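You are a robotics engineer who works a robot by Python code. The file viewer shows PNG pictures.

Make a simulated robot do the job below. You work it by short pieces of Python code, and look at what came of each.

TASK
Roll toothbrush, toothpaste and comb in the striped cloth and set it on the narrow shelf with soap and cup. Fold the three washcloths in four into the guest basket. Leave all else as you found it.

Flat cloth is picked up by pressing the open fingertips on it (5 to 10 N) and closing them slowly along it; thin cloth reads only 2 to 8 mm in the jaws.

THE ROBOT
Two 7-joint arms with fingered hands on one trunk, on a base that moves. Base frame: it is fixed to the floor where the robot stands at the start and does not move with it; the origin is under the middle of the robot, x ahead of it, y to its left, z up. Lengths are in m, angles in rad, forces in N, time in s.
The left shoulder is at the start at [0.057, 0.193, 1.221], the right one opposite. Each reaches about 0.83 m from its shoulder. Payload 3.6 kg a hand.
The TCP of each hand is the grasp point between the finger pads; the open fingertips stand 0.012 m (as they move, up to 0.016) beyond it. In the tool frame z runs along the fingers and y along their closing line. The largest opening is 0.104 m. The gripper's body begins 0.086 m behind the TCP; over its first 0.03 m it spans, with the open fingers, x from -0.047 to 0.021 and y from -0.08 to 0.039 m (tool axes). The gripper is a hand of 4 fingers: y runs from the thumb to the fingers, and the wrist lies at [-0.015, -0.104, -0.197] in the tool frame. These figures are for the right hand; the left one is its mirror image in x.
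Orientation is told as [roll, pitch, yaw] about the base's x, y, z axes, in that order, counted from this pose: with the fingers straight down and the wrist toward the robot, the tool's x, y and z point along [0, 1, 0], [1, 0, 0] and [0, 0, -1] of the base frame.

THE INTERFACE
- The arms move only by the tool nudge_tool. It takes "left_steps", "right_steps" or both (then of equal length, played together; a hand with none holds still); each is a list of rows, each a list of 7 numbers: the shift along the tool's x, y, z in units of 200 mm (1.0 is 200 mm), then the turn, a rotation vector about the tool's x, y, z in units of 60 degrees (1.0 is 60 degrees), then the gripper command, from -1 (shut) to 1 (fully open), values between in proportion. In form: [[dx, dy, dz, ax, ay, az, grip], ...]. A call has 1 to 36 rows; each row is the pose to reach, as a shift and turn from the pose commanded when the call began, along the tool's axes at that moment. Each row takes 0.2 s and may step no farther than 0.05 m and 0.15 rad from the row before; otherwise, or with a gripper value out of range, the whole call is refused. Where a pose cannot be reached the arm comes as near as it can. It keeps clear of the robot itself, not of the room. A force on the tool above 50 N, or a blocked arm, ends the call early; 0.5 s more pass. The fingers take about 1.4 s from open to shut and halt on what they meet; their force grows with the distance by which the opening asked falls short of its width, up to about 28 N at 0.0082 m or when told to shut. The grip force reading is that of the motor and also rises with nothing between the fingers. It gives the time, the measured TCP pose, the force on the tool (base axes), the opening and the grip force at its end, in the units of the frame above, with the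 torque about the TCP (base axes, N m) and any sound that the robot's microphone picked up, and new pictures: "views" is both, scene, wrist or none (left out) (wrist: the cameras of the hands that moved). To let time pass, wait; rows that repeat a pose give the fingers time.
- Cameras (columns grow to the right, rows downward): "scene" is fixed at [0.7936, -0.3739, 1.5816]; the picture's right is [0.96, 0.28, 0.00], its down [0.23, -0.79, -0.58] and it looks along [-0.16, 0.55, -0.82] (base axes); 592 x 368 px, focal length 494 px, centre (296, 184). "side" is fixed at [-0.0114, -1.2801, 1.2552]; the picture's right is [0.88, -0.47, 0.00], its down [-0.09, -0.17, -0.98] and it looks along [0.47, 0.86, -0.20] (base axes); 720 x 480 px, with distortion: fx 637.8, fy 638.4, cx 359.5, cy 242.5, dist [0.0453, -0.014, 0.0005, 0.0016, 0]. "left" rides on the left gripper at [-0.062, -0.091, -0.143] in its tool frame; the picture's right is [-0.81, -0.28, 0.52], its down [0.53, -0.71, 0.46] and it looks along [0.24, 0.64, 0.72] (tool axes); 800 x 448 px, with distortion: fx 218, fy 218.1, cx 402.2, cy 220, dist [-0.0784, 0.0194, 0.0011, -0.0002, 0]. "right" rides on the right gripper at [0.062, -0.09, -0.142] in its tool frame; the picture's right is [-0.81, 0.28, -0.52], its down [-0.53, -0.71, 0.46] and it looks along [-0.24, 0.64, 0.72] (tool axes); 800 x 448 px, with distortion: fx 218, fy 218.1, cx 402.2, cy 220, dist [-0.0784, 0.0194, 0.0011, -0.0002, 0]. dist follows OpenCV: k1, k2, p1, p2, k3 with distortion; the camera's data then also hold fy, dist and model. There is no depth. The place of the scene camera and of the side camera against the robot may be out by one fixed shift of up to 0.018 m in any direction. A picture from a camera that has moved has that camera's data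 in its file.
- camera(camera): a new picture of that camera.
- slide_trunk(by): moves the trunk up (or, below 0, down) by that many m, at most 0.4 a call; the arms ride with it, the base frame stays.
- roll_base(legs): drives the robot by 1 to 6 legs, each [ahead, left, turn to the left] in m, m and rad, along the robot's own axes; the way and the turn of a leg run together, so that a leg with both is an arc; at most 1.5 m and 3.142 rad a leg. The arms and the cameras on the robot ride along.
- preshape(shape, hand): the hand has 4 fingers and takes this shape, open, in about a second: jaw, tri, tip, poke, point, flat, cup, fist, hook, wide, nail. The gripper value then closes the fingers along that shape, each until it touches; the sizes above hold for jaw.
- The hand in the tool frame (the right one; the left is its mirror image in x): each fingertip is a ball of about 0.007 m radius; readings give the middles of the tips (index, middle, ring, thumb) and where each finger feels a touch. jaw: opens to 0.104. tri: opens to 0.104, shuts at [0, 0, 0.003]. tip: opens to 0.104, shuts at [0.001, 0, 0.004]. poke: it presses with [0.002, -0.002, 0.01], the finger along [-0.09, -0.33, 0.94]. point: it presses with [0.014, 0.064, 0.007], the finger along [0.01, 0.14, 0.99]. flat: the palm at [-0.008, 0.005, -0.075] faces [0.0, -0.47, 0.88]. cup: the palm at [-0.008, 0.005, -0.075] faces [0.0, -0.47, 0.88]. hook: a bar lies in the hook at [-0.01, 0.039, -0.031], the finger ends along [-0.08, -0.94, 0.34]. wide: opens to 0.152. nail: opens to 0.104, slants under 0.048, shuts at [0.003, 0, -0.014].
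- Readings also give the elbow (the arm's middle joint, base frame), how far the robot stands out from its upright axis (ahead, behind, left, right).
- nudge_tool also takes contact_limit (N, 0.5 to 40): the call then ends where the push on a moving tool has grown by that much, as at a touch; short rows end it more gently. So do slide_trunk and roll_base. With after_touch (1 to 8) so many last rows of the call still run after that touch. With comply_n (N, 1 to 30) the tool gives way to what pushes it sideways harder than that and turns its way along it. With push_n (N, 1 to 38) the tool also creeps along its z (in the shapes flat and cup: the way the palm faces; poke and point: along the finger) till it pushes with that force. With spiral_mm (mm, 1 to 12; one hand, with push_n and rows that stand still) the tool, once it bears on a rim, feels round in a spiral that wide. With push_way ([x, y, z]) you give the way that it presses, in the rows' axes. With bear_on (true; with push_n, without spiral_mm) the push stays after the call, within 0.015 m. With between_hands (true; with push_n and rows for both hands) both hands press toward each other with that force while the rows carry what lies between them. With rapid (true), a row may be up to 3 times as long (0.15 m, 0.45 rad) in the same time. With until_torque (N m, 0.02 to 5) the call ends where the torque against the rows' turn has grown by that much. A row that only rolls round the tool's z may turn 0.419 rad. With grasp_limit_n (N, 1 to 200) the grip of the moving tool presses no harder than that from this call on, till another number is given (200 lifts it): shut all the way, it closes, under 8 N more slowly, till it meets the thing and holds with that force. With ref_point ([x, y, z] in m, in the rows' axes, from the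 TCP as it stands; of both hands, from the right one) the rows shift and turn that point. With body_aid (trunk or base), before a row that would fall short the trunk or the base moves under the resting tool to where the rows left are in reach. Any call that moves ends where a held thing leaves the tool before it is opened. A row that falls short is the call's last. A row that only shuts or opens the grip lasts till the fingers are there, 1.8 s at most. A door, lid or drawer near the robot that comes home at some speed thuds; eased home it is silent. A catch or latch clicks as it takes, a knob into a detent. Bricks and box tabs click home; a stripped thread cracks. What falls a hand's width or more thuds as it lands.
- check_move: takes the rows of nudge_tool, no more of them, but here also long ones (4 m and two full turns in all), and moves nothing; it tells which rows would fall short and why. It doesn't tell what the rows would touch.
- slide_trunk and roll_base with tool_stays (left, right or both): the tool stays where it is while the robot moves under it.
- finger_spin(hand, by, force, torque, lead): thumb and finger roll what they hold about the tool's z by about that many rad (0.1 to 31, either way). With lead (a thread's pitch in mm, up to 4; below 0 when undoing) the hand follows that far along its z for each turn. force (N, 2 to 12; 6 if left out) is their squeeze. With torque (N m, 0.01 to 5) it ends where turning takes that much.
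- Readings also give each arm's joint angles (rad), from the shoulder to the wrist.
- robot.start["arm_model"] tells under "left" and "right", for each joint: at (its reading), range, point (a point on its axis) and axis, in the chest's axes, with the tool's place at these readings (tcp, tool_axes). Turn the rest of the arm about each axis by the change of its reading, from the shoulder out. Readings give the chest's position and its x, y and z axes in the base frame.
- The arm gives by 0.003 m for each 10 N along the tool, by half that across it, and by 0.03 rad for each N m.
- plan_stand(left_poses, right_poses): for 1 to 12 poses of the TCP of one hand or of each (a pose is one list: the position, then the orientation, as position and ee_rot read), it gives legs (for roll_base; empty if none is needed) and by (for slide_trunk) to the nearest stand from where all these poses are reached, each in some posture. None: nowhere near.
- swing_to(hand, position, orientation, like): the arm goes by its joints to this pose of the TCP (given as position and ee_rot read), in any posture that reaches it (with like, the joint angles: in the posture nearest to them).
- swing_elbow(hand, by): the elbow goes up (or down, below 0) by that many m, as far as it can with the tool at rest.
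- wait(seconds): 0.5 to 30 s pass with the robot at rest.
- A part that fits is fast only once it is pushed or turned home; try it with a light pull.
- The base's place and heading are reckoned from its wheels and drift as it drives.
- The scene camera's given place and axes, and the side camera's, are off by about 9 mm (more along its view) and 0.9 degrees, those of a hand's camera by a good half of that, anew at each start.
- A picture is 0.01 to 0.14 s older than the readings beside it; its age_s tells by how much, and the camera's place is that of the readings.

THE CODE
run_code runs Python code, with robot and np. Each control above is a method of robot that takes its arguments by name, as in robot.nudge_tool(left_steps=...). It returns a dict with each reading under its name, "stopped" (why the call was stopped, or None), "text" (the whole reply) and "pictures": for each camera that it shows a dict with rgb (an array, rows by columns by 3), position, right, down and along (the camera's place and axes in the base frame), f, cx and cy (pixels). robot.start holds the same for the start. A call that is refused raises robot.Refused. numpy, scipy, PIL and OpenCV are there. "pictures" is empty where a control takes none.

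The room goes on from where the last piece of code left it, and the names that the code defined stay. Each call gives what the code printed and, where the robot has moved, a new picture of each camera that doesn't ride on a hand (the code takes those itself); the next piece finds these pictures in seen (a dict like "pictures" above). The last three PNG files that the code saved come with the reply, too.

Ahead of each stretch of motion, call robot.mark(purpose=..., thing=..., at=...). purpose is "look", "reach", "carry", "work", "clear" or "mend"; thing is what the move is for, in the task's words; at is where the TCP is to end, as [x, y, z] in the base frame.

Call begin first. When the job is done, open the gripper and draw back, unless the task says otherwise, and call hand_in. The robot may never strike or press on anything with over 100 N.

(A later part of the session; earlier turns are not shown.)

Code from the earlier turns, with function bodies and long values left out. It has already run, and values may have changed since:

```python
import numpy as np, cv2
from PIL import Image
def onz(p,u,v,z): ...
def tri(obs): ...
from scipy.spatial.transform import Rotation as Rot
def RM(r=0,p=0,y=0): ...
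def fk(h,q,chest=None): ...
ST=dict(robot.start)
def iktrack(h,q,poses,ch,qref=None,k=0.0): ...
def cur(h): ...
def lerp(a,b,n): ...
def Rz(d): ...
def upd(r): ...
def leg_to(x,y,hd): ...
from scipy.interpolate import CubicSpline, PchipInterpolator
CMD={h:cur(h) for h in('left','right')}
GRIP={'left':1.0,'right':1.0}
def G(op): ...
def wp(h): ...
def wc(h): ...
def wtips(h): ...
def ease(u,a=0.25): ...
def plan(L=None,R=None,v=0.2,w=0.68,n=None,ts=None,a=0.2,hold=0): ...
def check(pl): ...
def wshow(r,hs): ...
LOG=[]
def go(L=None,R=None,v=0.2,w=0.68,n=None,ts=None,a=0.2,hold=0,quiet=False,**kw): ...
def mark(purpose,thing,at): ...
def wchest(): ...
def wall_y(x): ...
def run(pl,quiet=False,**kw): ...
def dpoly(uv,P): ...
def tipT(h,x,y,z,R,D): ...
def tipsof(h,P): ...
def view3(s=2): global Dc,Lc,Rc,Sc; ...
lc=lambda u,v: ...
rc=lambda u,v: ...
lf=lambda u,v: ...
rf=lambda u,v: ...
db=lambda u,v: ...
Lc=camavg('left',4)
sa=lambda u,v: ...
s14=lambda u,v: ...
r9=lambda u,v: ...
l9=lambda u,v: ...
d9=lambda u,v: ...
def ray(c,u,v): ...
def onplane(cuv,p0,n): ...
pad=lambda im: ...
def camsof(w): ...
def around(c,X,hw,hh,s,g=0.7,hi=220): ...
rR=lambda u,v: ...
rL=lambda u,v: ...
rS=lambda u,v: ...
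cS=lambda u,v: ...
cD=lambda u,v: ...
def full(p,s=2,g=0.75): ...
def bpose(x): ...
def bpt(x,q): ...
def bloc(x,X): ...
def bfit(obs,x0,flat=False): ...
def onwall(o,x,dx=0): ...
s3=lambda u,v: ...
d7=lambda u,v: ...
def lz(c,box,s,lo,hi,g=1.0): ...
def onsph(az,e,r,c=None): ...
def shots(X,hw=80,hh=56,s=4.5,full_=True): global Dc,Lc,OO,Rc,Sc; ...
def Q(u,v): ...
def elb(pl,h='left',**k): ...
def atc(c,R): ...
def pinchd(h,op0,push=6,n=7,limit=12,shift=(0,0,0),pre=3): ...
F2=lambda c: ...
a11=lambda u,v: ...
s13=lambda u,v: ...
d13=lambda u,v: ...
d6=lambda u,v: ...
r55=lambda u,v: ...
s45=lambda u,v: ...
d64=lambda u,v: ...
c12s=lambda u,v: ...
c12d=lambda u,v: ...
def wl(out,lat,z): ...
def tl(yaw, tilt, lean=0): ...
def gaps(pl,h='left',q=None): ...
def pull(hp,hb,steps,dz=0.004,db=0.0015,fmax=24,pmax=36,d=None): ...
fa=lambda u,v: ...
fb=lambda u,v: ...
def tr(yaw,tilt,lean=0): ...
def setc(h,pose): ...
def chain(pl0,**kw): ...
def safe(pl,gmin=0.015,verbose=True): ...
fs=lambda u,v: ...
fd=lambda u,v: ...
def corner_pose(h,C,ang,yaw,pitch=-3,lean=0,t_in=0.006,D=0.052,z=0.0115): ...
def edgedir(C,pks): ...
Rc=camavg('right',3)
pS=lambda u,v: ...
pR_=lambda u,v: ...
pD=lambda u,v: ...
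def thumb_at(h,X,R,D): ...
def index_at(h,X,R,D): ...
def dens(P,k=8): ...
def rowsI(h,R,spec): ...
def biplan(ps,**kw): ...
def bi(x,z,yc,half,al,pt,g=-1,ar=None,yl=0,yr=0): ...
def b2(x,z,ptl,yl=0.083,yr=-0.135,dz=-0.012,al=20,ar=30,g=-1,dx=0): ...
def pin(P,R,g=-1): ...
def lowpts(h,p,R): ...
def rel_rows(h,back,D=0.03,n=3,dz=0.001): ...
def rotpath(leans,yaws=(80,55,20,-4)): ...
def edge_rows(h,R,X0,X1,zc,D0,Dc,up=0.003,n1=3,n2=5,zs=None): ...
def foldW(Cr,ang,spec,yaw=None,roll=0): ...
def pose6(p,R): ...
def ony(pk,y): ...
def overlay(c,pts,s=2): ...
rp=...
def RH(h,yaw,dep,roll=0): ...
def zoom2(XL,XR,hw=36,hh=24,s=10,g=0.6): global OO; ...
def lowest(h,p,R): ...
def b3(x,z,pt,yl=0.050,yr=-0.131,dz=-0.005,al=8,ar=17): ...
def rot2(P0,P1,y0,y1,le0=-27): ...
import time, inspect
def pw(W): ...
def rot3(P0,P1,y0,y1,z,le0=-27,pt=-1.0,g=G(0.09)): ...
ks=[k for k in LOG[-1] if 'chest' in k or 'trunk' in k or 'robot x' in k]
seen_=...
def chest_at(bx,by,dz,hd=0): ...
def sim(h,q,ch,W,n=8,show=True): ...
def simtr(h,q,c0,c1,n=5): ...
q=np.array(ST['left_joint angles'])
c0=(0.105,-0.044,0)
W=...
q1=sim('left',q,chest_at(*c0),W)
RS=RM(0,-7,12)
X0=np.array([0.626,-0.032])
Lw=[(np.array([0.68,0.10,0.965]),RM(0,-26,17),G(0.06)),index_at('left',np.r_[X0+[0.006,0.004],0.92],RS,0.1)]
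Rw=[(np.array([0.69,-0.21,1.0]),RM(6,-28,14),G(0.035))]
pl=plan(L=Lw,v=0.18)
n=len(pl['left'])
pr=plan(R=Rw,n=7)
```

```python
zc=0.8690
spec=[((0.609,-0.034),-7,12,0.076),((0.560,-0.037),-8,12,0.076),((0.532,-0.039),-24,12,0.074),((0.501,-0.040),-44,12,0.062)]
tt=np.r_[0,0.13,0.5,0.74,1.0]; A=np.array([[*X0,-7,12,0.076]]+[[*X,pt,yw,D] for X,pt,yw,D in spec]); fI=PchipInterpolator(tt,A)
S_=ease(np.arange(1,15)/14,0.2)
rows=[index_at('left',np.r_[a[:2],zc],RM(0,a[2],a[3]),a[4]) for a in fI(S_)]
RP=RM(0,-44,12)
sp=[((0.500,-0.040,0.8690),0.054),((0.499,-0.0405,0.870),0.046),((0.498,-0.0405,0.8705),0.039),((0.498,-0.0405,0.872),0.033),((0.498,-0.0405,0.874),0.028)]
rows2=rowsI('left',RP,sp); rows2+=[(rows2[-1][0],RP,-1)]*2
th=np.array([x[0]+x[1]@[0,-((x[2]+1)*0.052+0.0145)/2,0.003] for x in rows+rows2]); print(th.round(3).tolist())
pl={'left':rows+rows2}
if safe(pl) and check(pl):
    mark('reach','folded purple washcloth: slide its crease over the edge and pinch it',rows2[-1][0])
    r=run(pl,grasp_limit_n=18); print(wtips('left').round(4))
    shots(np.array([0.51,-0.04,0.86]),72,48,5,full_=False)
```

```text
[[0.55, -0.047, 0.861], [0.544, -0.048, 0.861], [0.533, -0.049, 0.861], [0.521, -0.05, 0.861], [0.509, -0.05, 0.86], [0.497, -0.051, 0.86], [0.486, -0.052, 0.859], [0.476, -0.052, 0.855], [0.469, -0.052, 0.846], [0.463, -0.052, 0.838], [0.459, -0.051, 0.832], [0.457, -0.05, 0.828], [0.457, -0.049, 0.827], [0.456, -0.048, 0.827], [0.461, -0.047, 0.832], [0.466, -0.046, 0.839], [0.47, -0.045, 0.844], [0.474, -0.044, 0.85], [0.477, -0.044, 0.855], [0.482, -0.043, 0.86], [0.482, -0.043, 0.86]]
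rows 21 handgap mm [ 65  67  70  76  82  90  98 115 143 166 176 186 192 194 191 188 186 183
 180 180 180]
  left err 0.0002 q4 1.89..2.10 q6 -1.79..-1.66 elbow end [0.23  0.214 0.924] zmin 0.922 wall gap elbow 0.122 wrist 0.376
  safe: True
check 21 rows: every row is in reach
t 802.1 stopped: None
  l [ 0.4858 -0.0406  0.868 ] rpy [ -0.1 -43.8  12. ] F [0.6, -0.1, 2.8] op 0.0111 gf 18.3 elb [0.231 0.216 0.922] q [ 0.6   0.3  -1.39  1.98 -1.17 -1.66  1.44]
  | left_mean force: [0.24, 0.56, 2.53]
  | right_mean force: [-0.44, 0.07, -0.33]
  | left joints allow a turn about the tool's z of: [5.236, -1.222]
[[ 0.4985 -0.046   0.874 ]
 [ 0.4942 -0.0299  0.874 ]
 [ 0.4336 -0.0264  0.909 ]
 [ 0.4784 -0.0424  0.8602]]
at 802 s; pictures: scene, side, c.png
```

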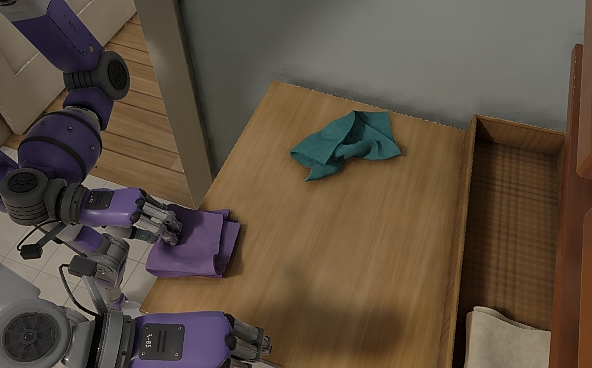

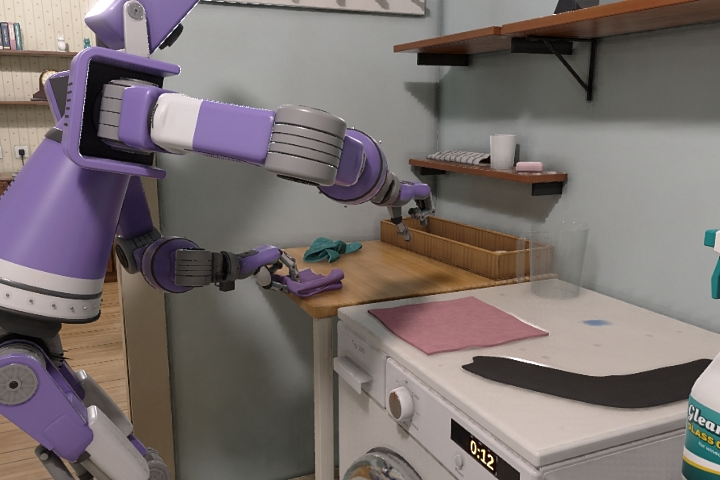

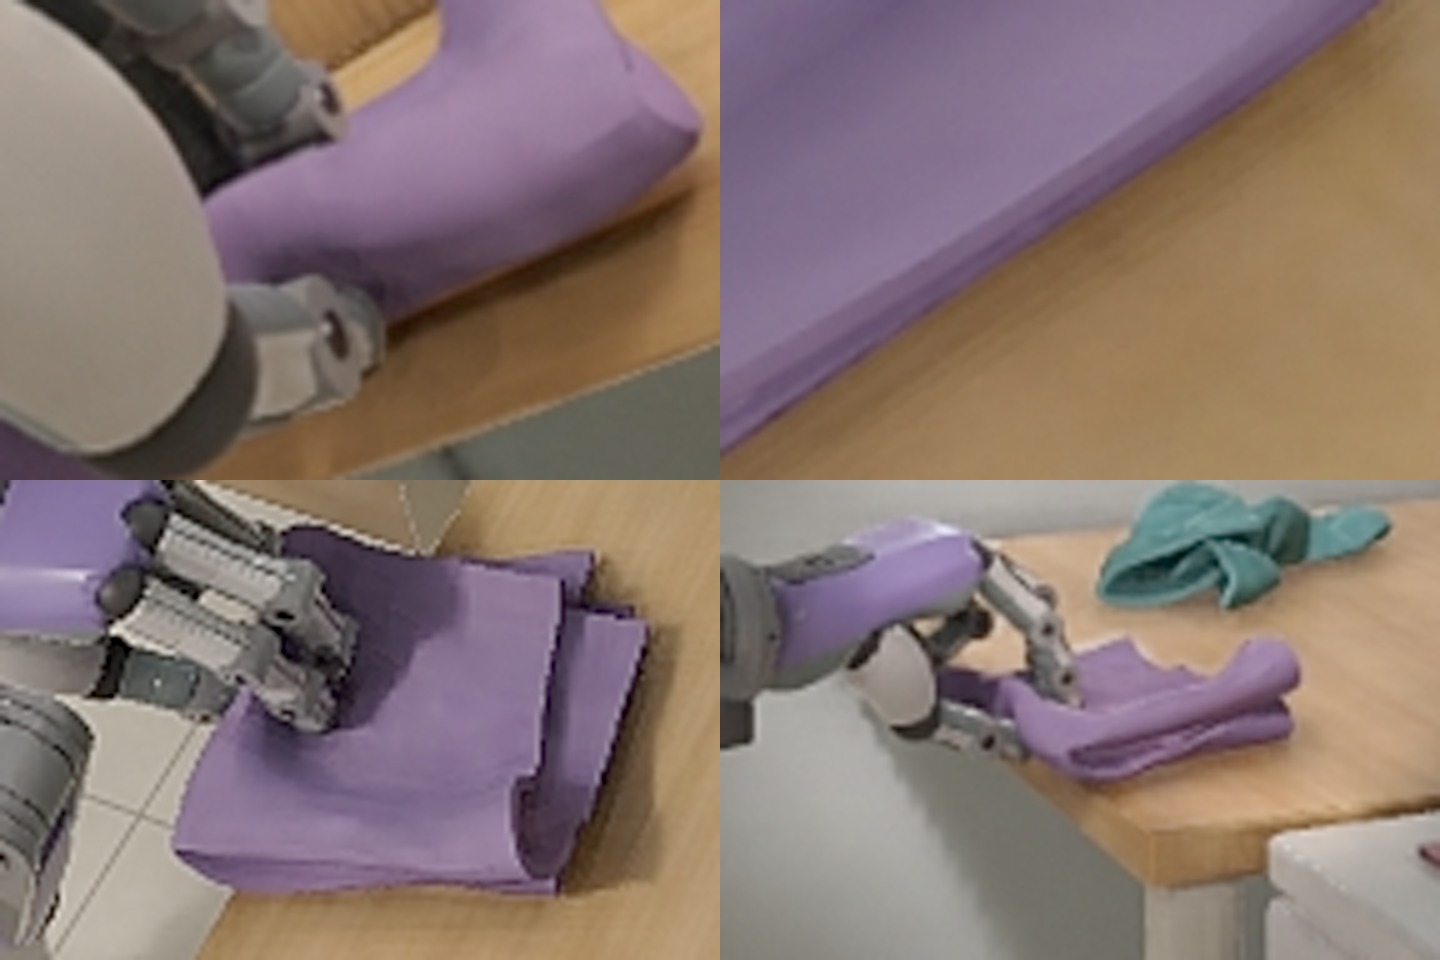

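```python
p,R=wc('left')
W=[(p+[0.006,0.003,0.05],RM(0,-47,11),-1),(np.array([0.575,0.0,1.005]),RM(2,-53,9),-1),(np.array([0.755,0.05,1.055]),RM(2,-59,6),-1)]
pl=plan(L=W,v=0.17)
if safe(pl) and check(pl):
    mark('carry','folded purple washcloth to the guest basket',np.array([1.005,0.06,0.91]))
    r=run(pl)
    shots(np.array([0.78,0.05,1.01]),90,60,4)
```

```text
rows 16 handgap mm [178 172 163 152 143 135 132 116 104  95  90  92 100 111 120 123]
  left err 0.0002 q4 1.80..2.22 q6 -1.69..-1.15 elbow end [0.367 0.267 1.018] zmin 0.923 wall gap elbow 0.059 wrist 0.286
  safe: True
check 16 rows: every row is in reach
t 805.6 stopped: None
  l [0.7575 0.0497 1.055 ] rpy [  1.7 -58.8   6.3] F [-0.7, -0.6, -1.0] op 0.0082 gf 17.8 elb [0.366 0.266 1.019] q [ 1.14  0.46 -1.    1.79 -0.71 -1.15  1.34]
  | left joints allow a turn about the tool's z of: [1.92, -2.793]
at 807 s; pictures: scene, side, c.png, a.png, b.png
```

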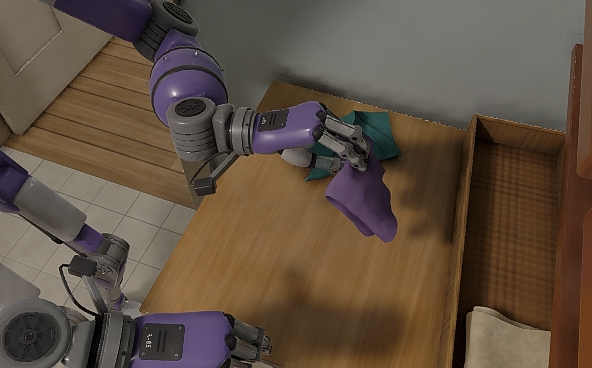

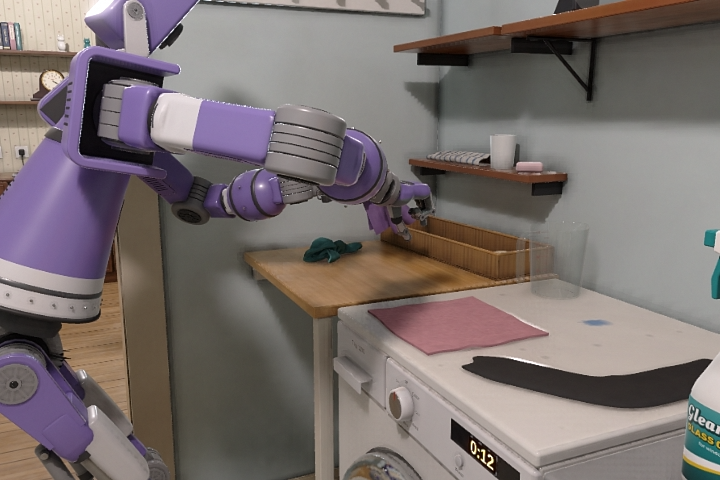

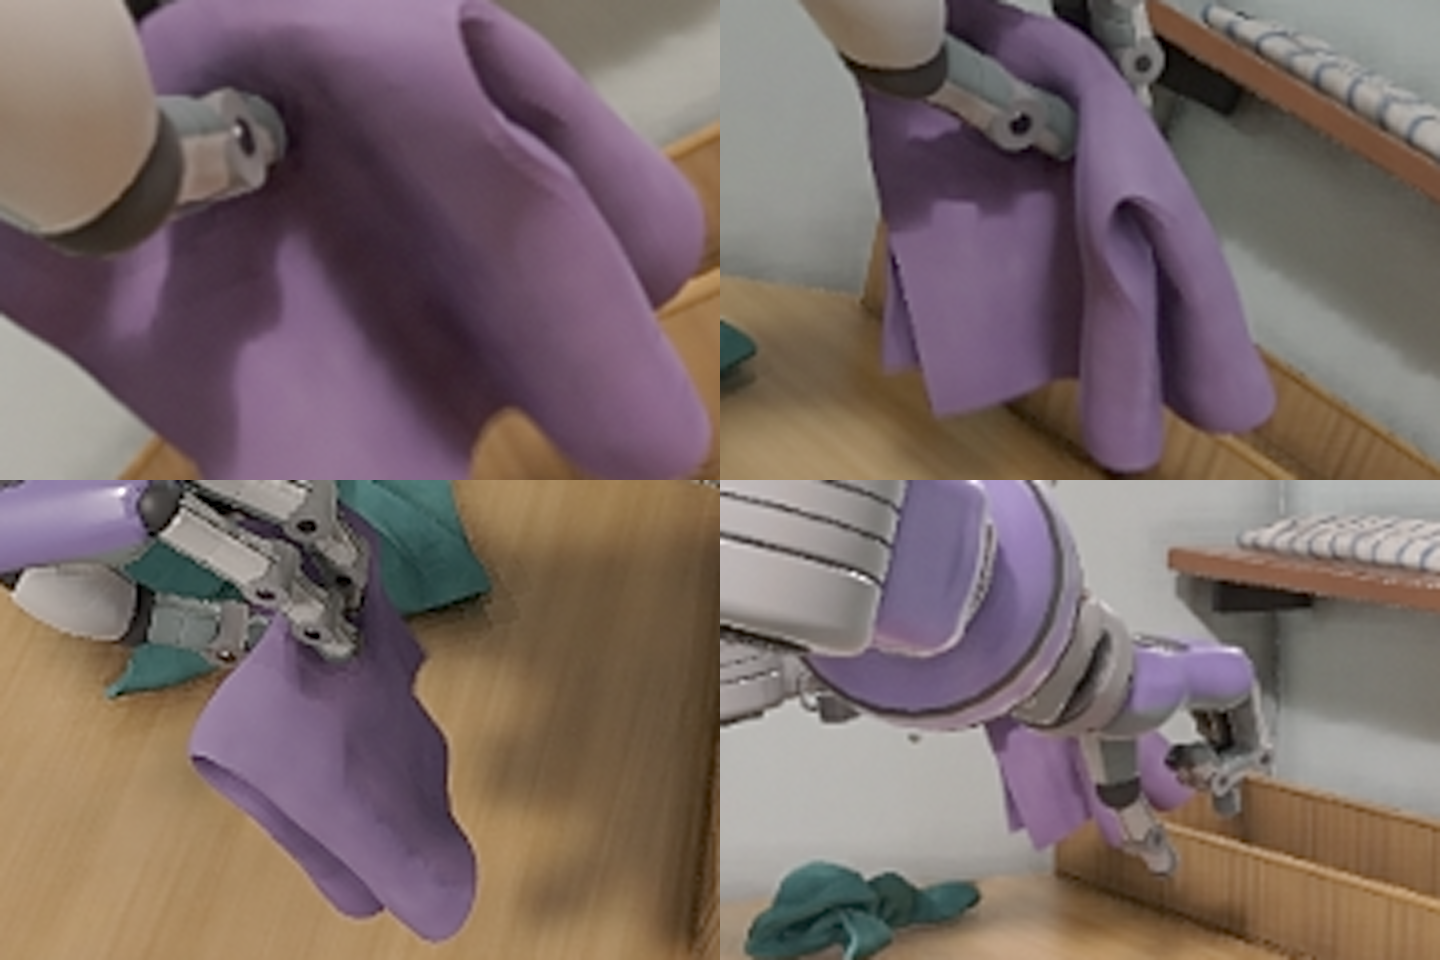

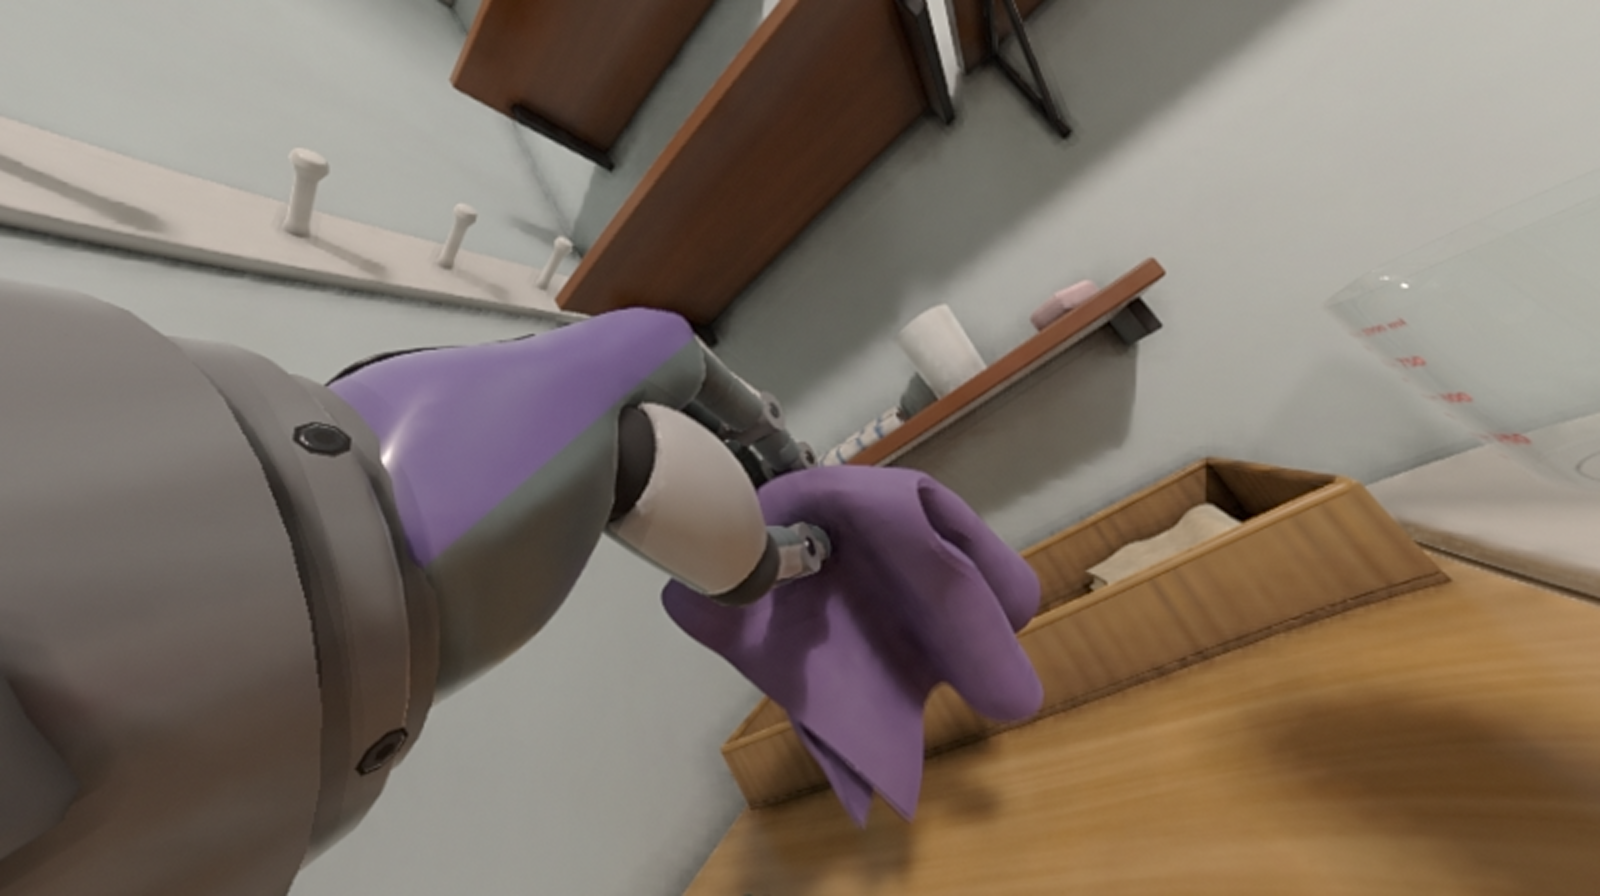

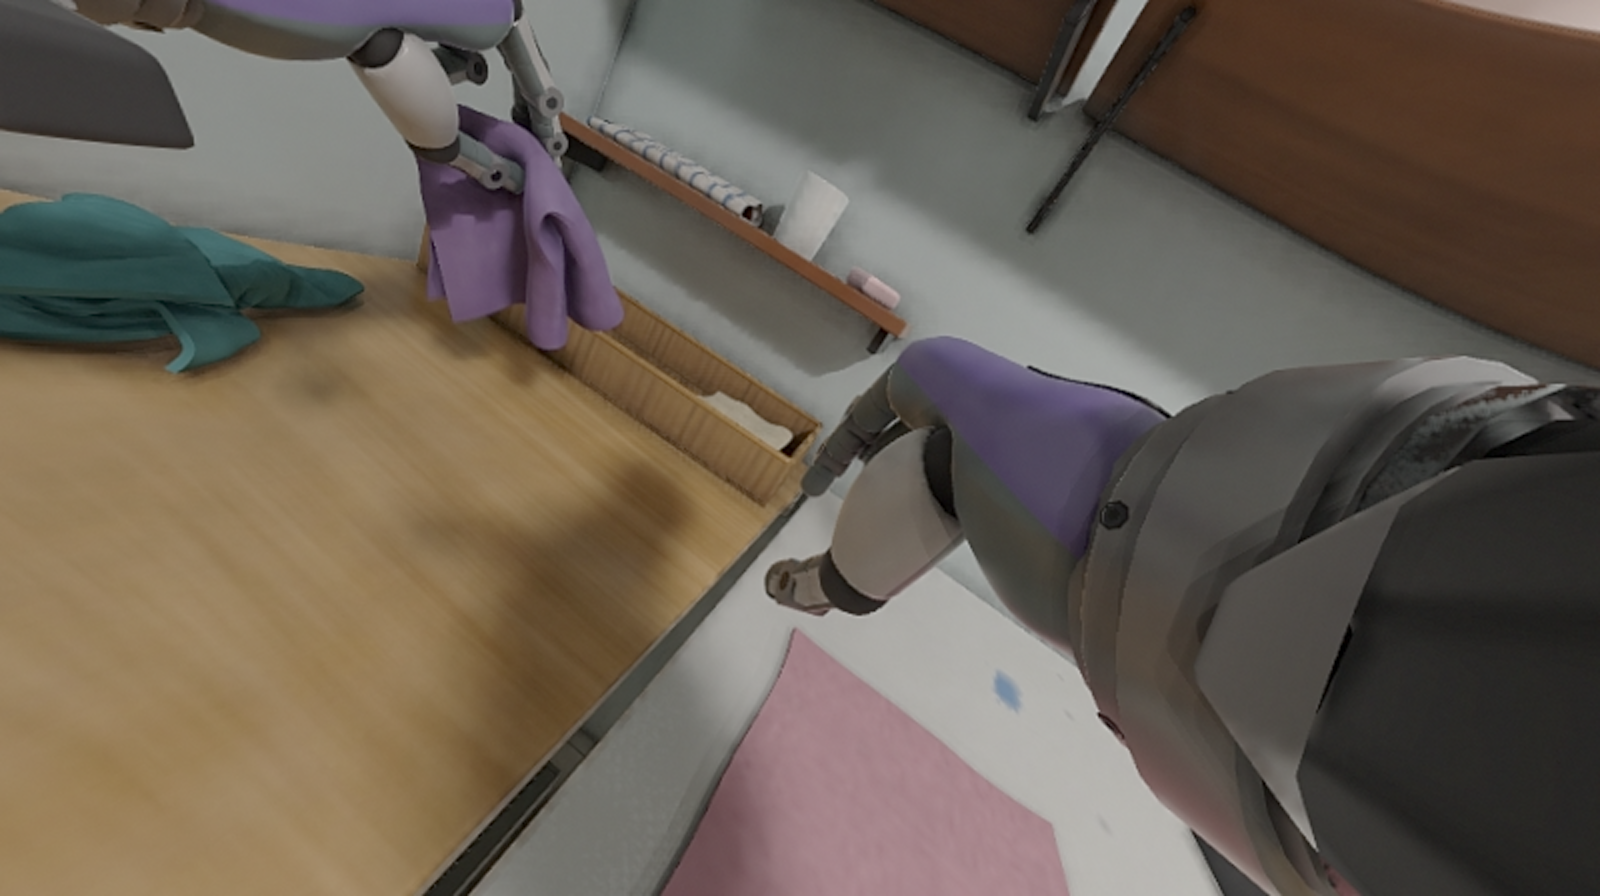

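```python
P=wp('left')[0]
for nm,pk in [('left outer',[F2(Lc)(911,820),F2(Rc)(455,322)]),('left inner',[F2(Lc)(864,826),F2(Rc)(429,298)]),('right lower',[F2(Lc)(1025,715),F2(Rc)(548,349),Q(362,915)]),('right upper',[F2(Lc)(1030,610),F2(Rc)(612,327),Q(440,938)]),('crease right',[F2(Lc)(922,478),F2(Rc)(550,213),Q(192,757)]),('crease left',[F2(Lc)(665,595),F2(Rc)(420,140)])]:
    X,e=tri(pk); print(nm,(X-P).round(3),e)
r=upd(robot.slide_trunk(by=-0.06,tool_stays='both')); 
r=upd(robot.roll_base(legs=[leg_to(0.226,-0.045,0)])); wshow(r,['left','right'])
for h in ('left','right'): CMD[h]=cur(h)
print(ST['robot x, y, heading'],wchest()[0])
shots(wp('left')[0]+[0.02,0,-0.05],90,60,4,full_=False)
RIM=np.array([(0.929,0.340,0.912),(1.096,0.343,0.912),(1.106,-0.171,0.912),(0.939,-0.174,0.912)])
Image.fromarray(overlay(Rc,rp)).save('a.png'); Image.fromarray(overlay(Lc,rp)).save('b.png')
```

```text
left outer [ 0.012  0.03  -0.129] [0.7, 0.7]
left inner [-0.003  0.04  -0.116] [1.0, 1.0]
right lower [ 0.038 -0.029 -0.119] [2.3, 2.0, 1.8]
right upper [ 0.067 -0.05  -0.089] [4.4, 5.1, 1.4]
crease right [-0.026 -0.056 -0.011] [1.2, 1.2, 2.4]
crease left [-0.051  0.017 -0.007] [7.9, 7.9]
t 810.0 stopped: None
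  l [0.8769 0.0471 1.0544] rpy [  1.5 -58.8   6. ] F [-0.2, 0.6, -0.1] op 0.0082 gf 17.9 elb [0.519 0.267 0.97 ] q [ 1.31  0.46 -0.94  1.94 -0.57 -1.25  1.17]
  r [ 0.8092 -0.215   0.9994] rpy [  6.1 -28.1  13.8] F [0.2, 0.7, 0.0] op 0.0348 gf 0.1 elb [ 0.452 -0.51   1.149] q [ 2.02  1.16 -1.63  2.1   0.52 -0.69  1.25]
[0.2243, -0.0425, -0.006] [ 0.2792953  -0.04208965  1.1688    ]
at 811 s; pictures: scene, side, c.png, a.png, b.png
```

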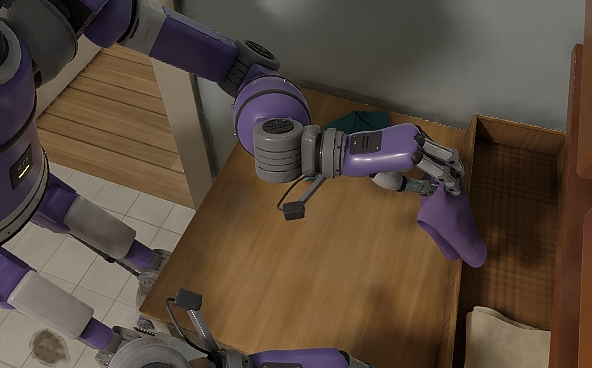

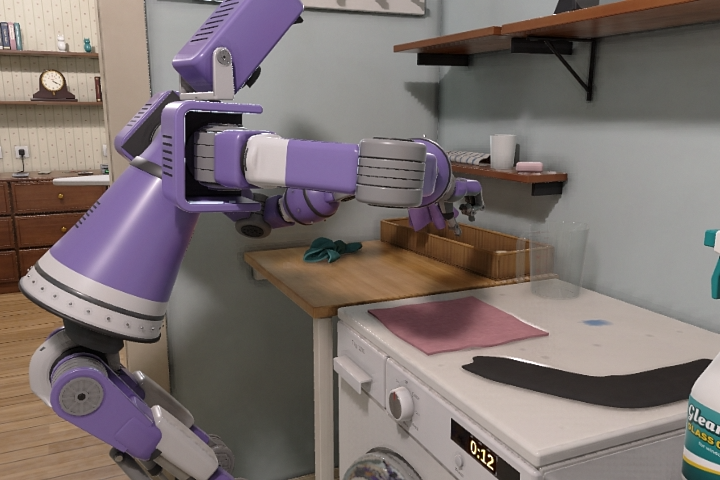

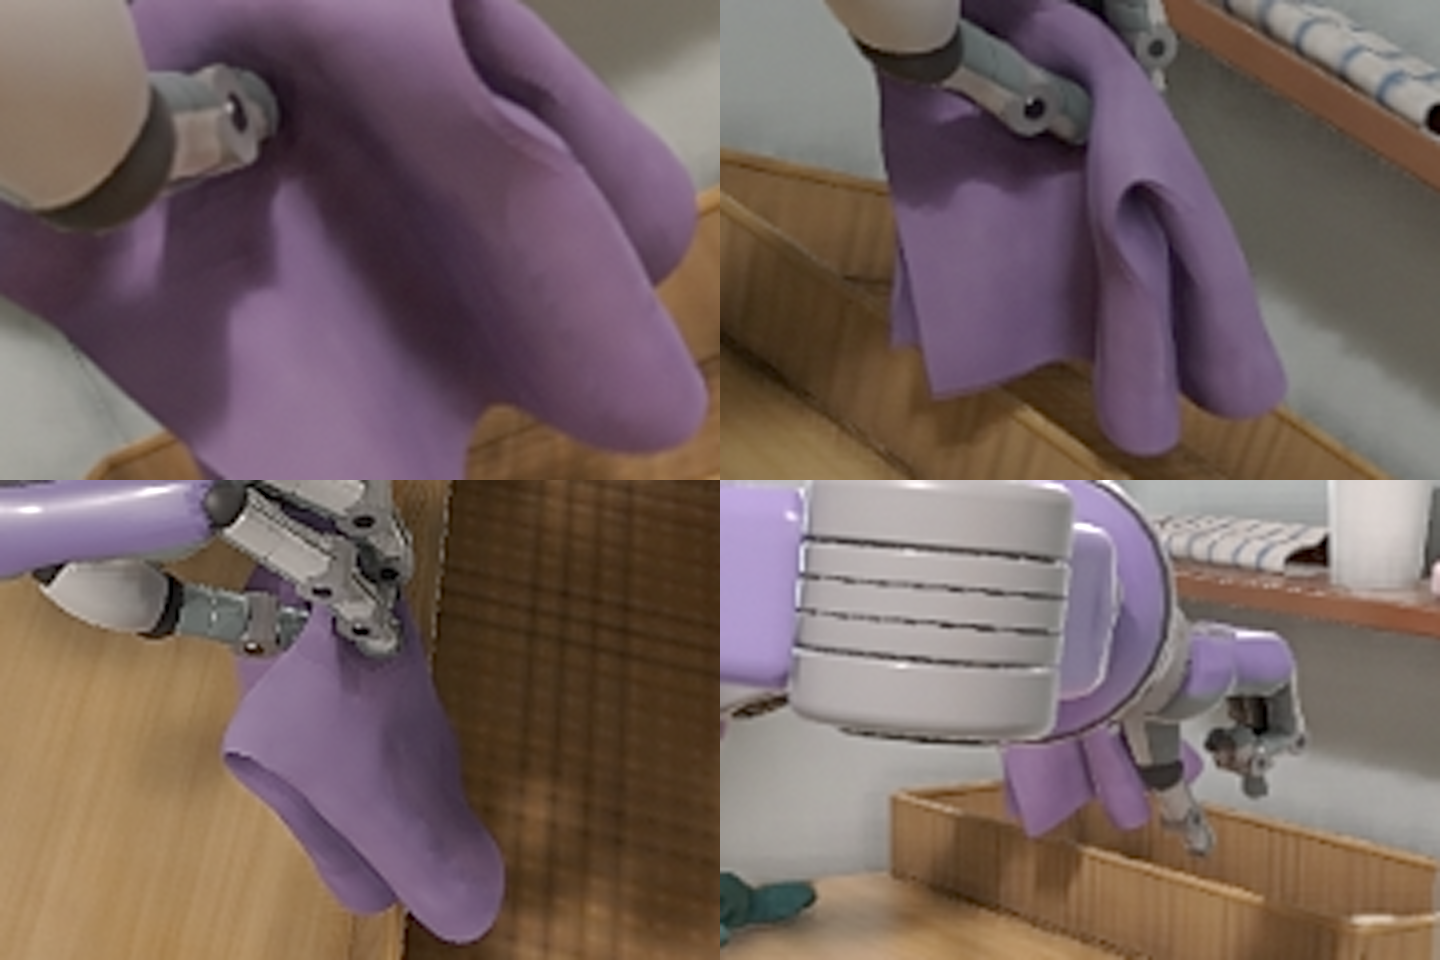

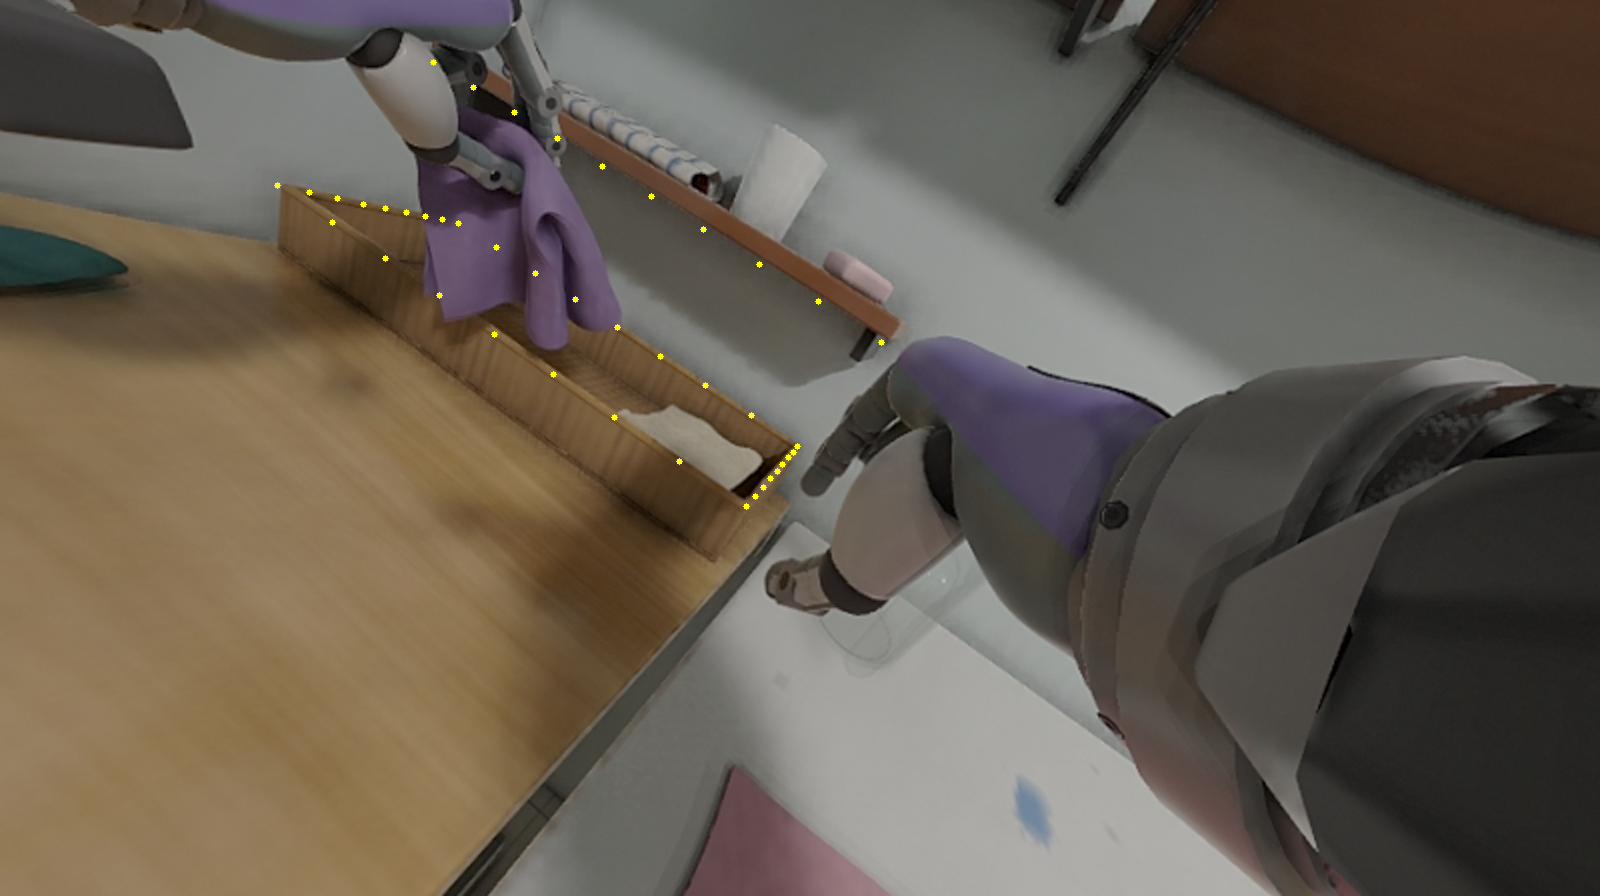

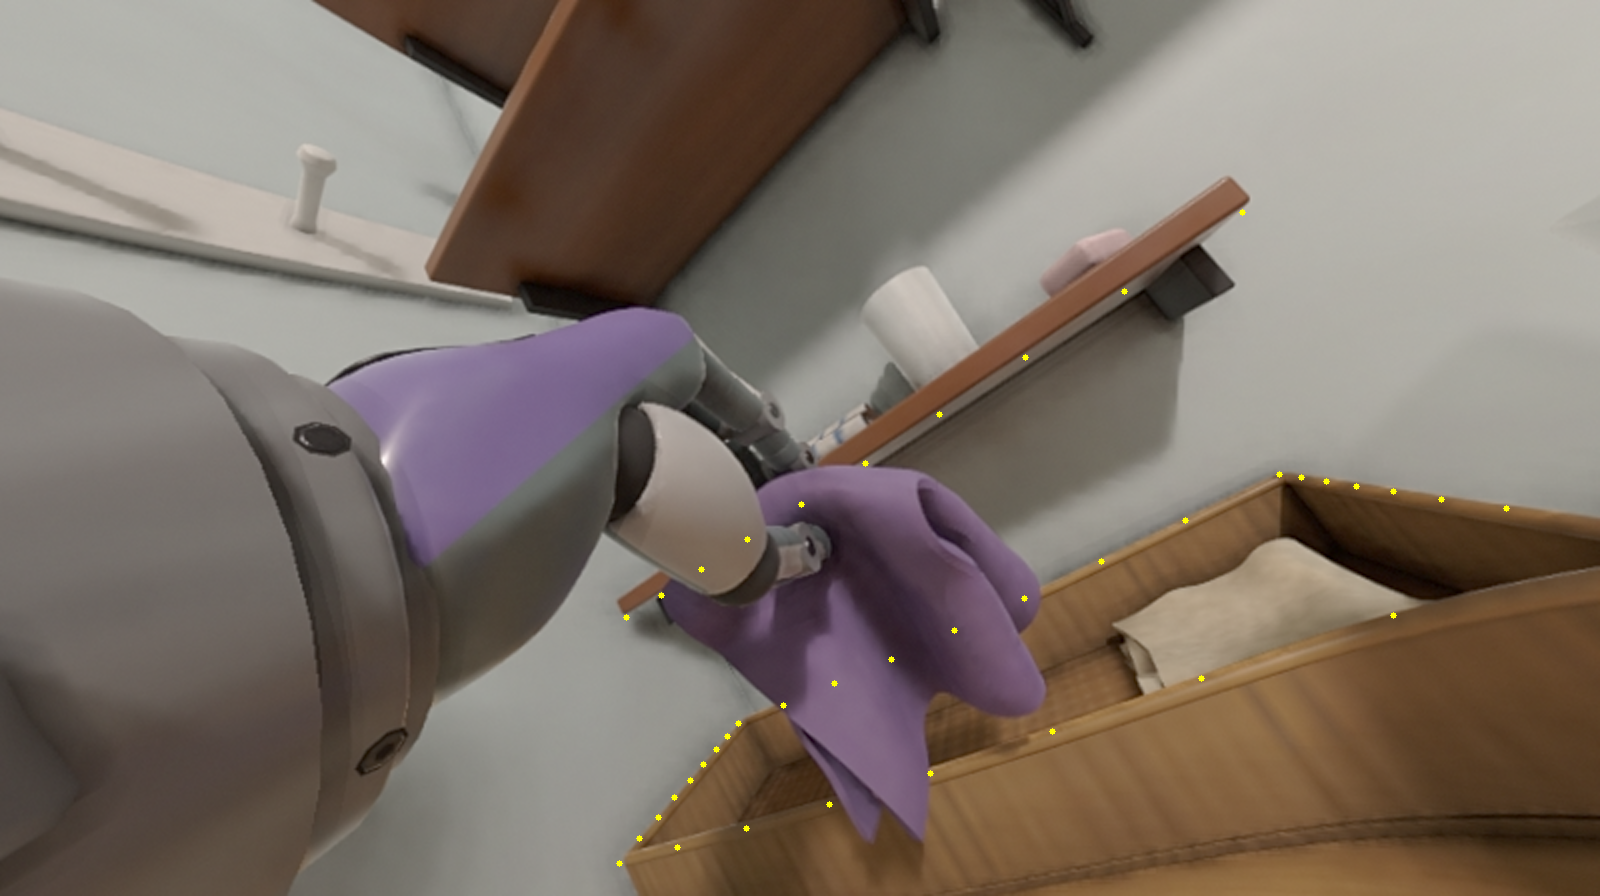

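```python
W=[(np.array([0.928,0.05,1.050]),RM(0,-65,2),-1),(np.array([0.964,0.052,1.032]),RM(0,-67,-2),-1),(np.array([0.992,0.055,0.997]),RM(0,-68,-6),-1),(np.array([1.03,0.058,0.987]),RM(0,-68,-10),-1),(np.array([1.062,0.06,0.982]),RM(0,-67,-12),-1)]
pl=plan(L=W,v=0.09)
print(lowpts('left',*W[-1][:2]))
if safe(pl) and check(pl):
    r=run(pl)
    shots(np.array([1.06,0.06,0.91]),72,48,5,full_=False)
```

```text
(array([1.007, 1.009, 0.933, 1.027, 0.936, 0.975, 0.933, 0.924, 0.903]), array([1.08, 1.08, 1.05, 1.05, 1.  , 0.99, 0.92, 0.89, 0.85]))
rows 16 handgap mm [127 134 144 158 164 166 168 172 178 184 190 197 203 207 209 210]
  left err 0.0002 q4 0.68..1.93 q6 -1.23..-0.43 elbow end [0.577 0.2   1.027] zmin 0.970 wall gap elbow 0.045 wrist 0.178
  safe: True
check 16 rows: every row is in reach
t 815.0 stopped: None
  l [1.0632 0.061  0.9822] rpy [ -0.4 -67.1 -11.5] F [0.2, 0.8, -0.1] op 0.0082 gf 17.5 elb [0.578 0.199 1.027] q [ 1.59  0.24 -1.13  0.68 -1.72 -0.45  2.76]
  | left joints allow a turn about the tool's z of: [0.349, -1.92]
at 815 s; pictures: scene, side, c.png
```

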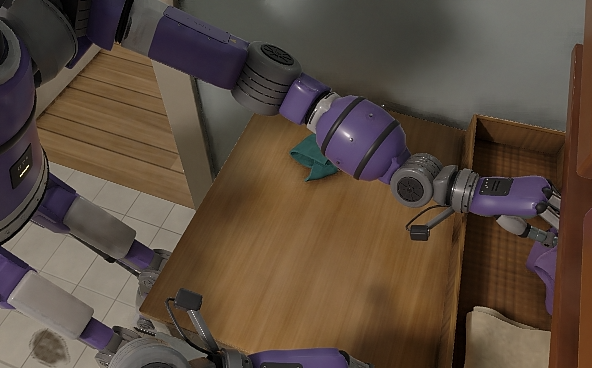

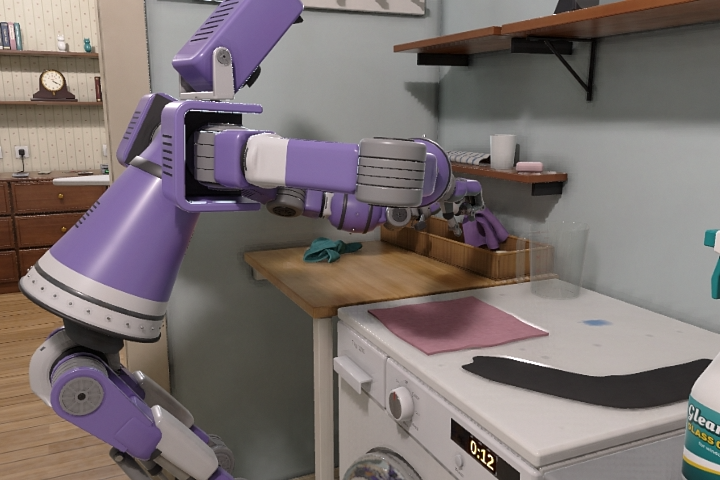

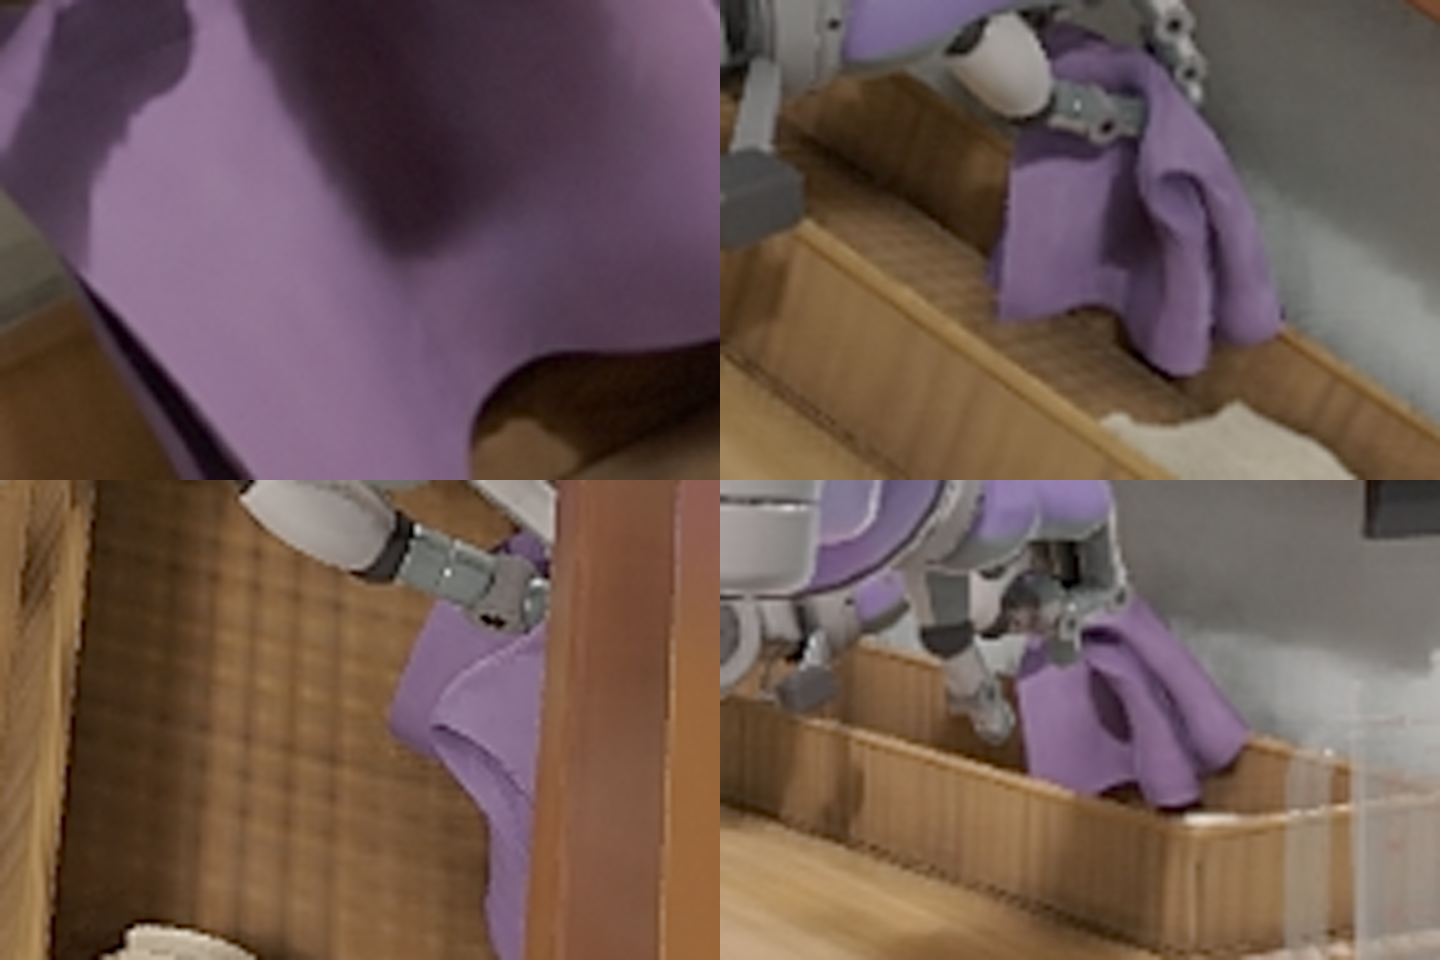

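```python
Image.fromarray(full(Lc,2,0.8)).save('a.png'); Image.fromarray(full(Rc,2,0.7)).save('b.png')
print('left outer',onz(*Q(1000,320),0.857).round(3),tri([Q(1000,320),Q(392,728)]))
print('right lower',tri([Q(1180,374),Q(1175,806)]),'right upper',tri([Q(1270,335),Q(1242,750)]))
```

```text
left outer [1.058 0.084 0.857] (array([1.04797955, 0.07821369, 0.86284161]), [0.8, 0.8])
right lower (array([1.07554171, 0.00271773, 0.87606005]), [1.1, 1.1]) right upper (array([ 1.10008246, -0.01808372,  0.90696479]), [0.8, 0.8])
at 815 s; pictures: a.png, b.png
```

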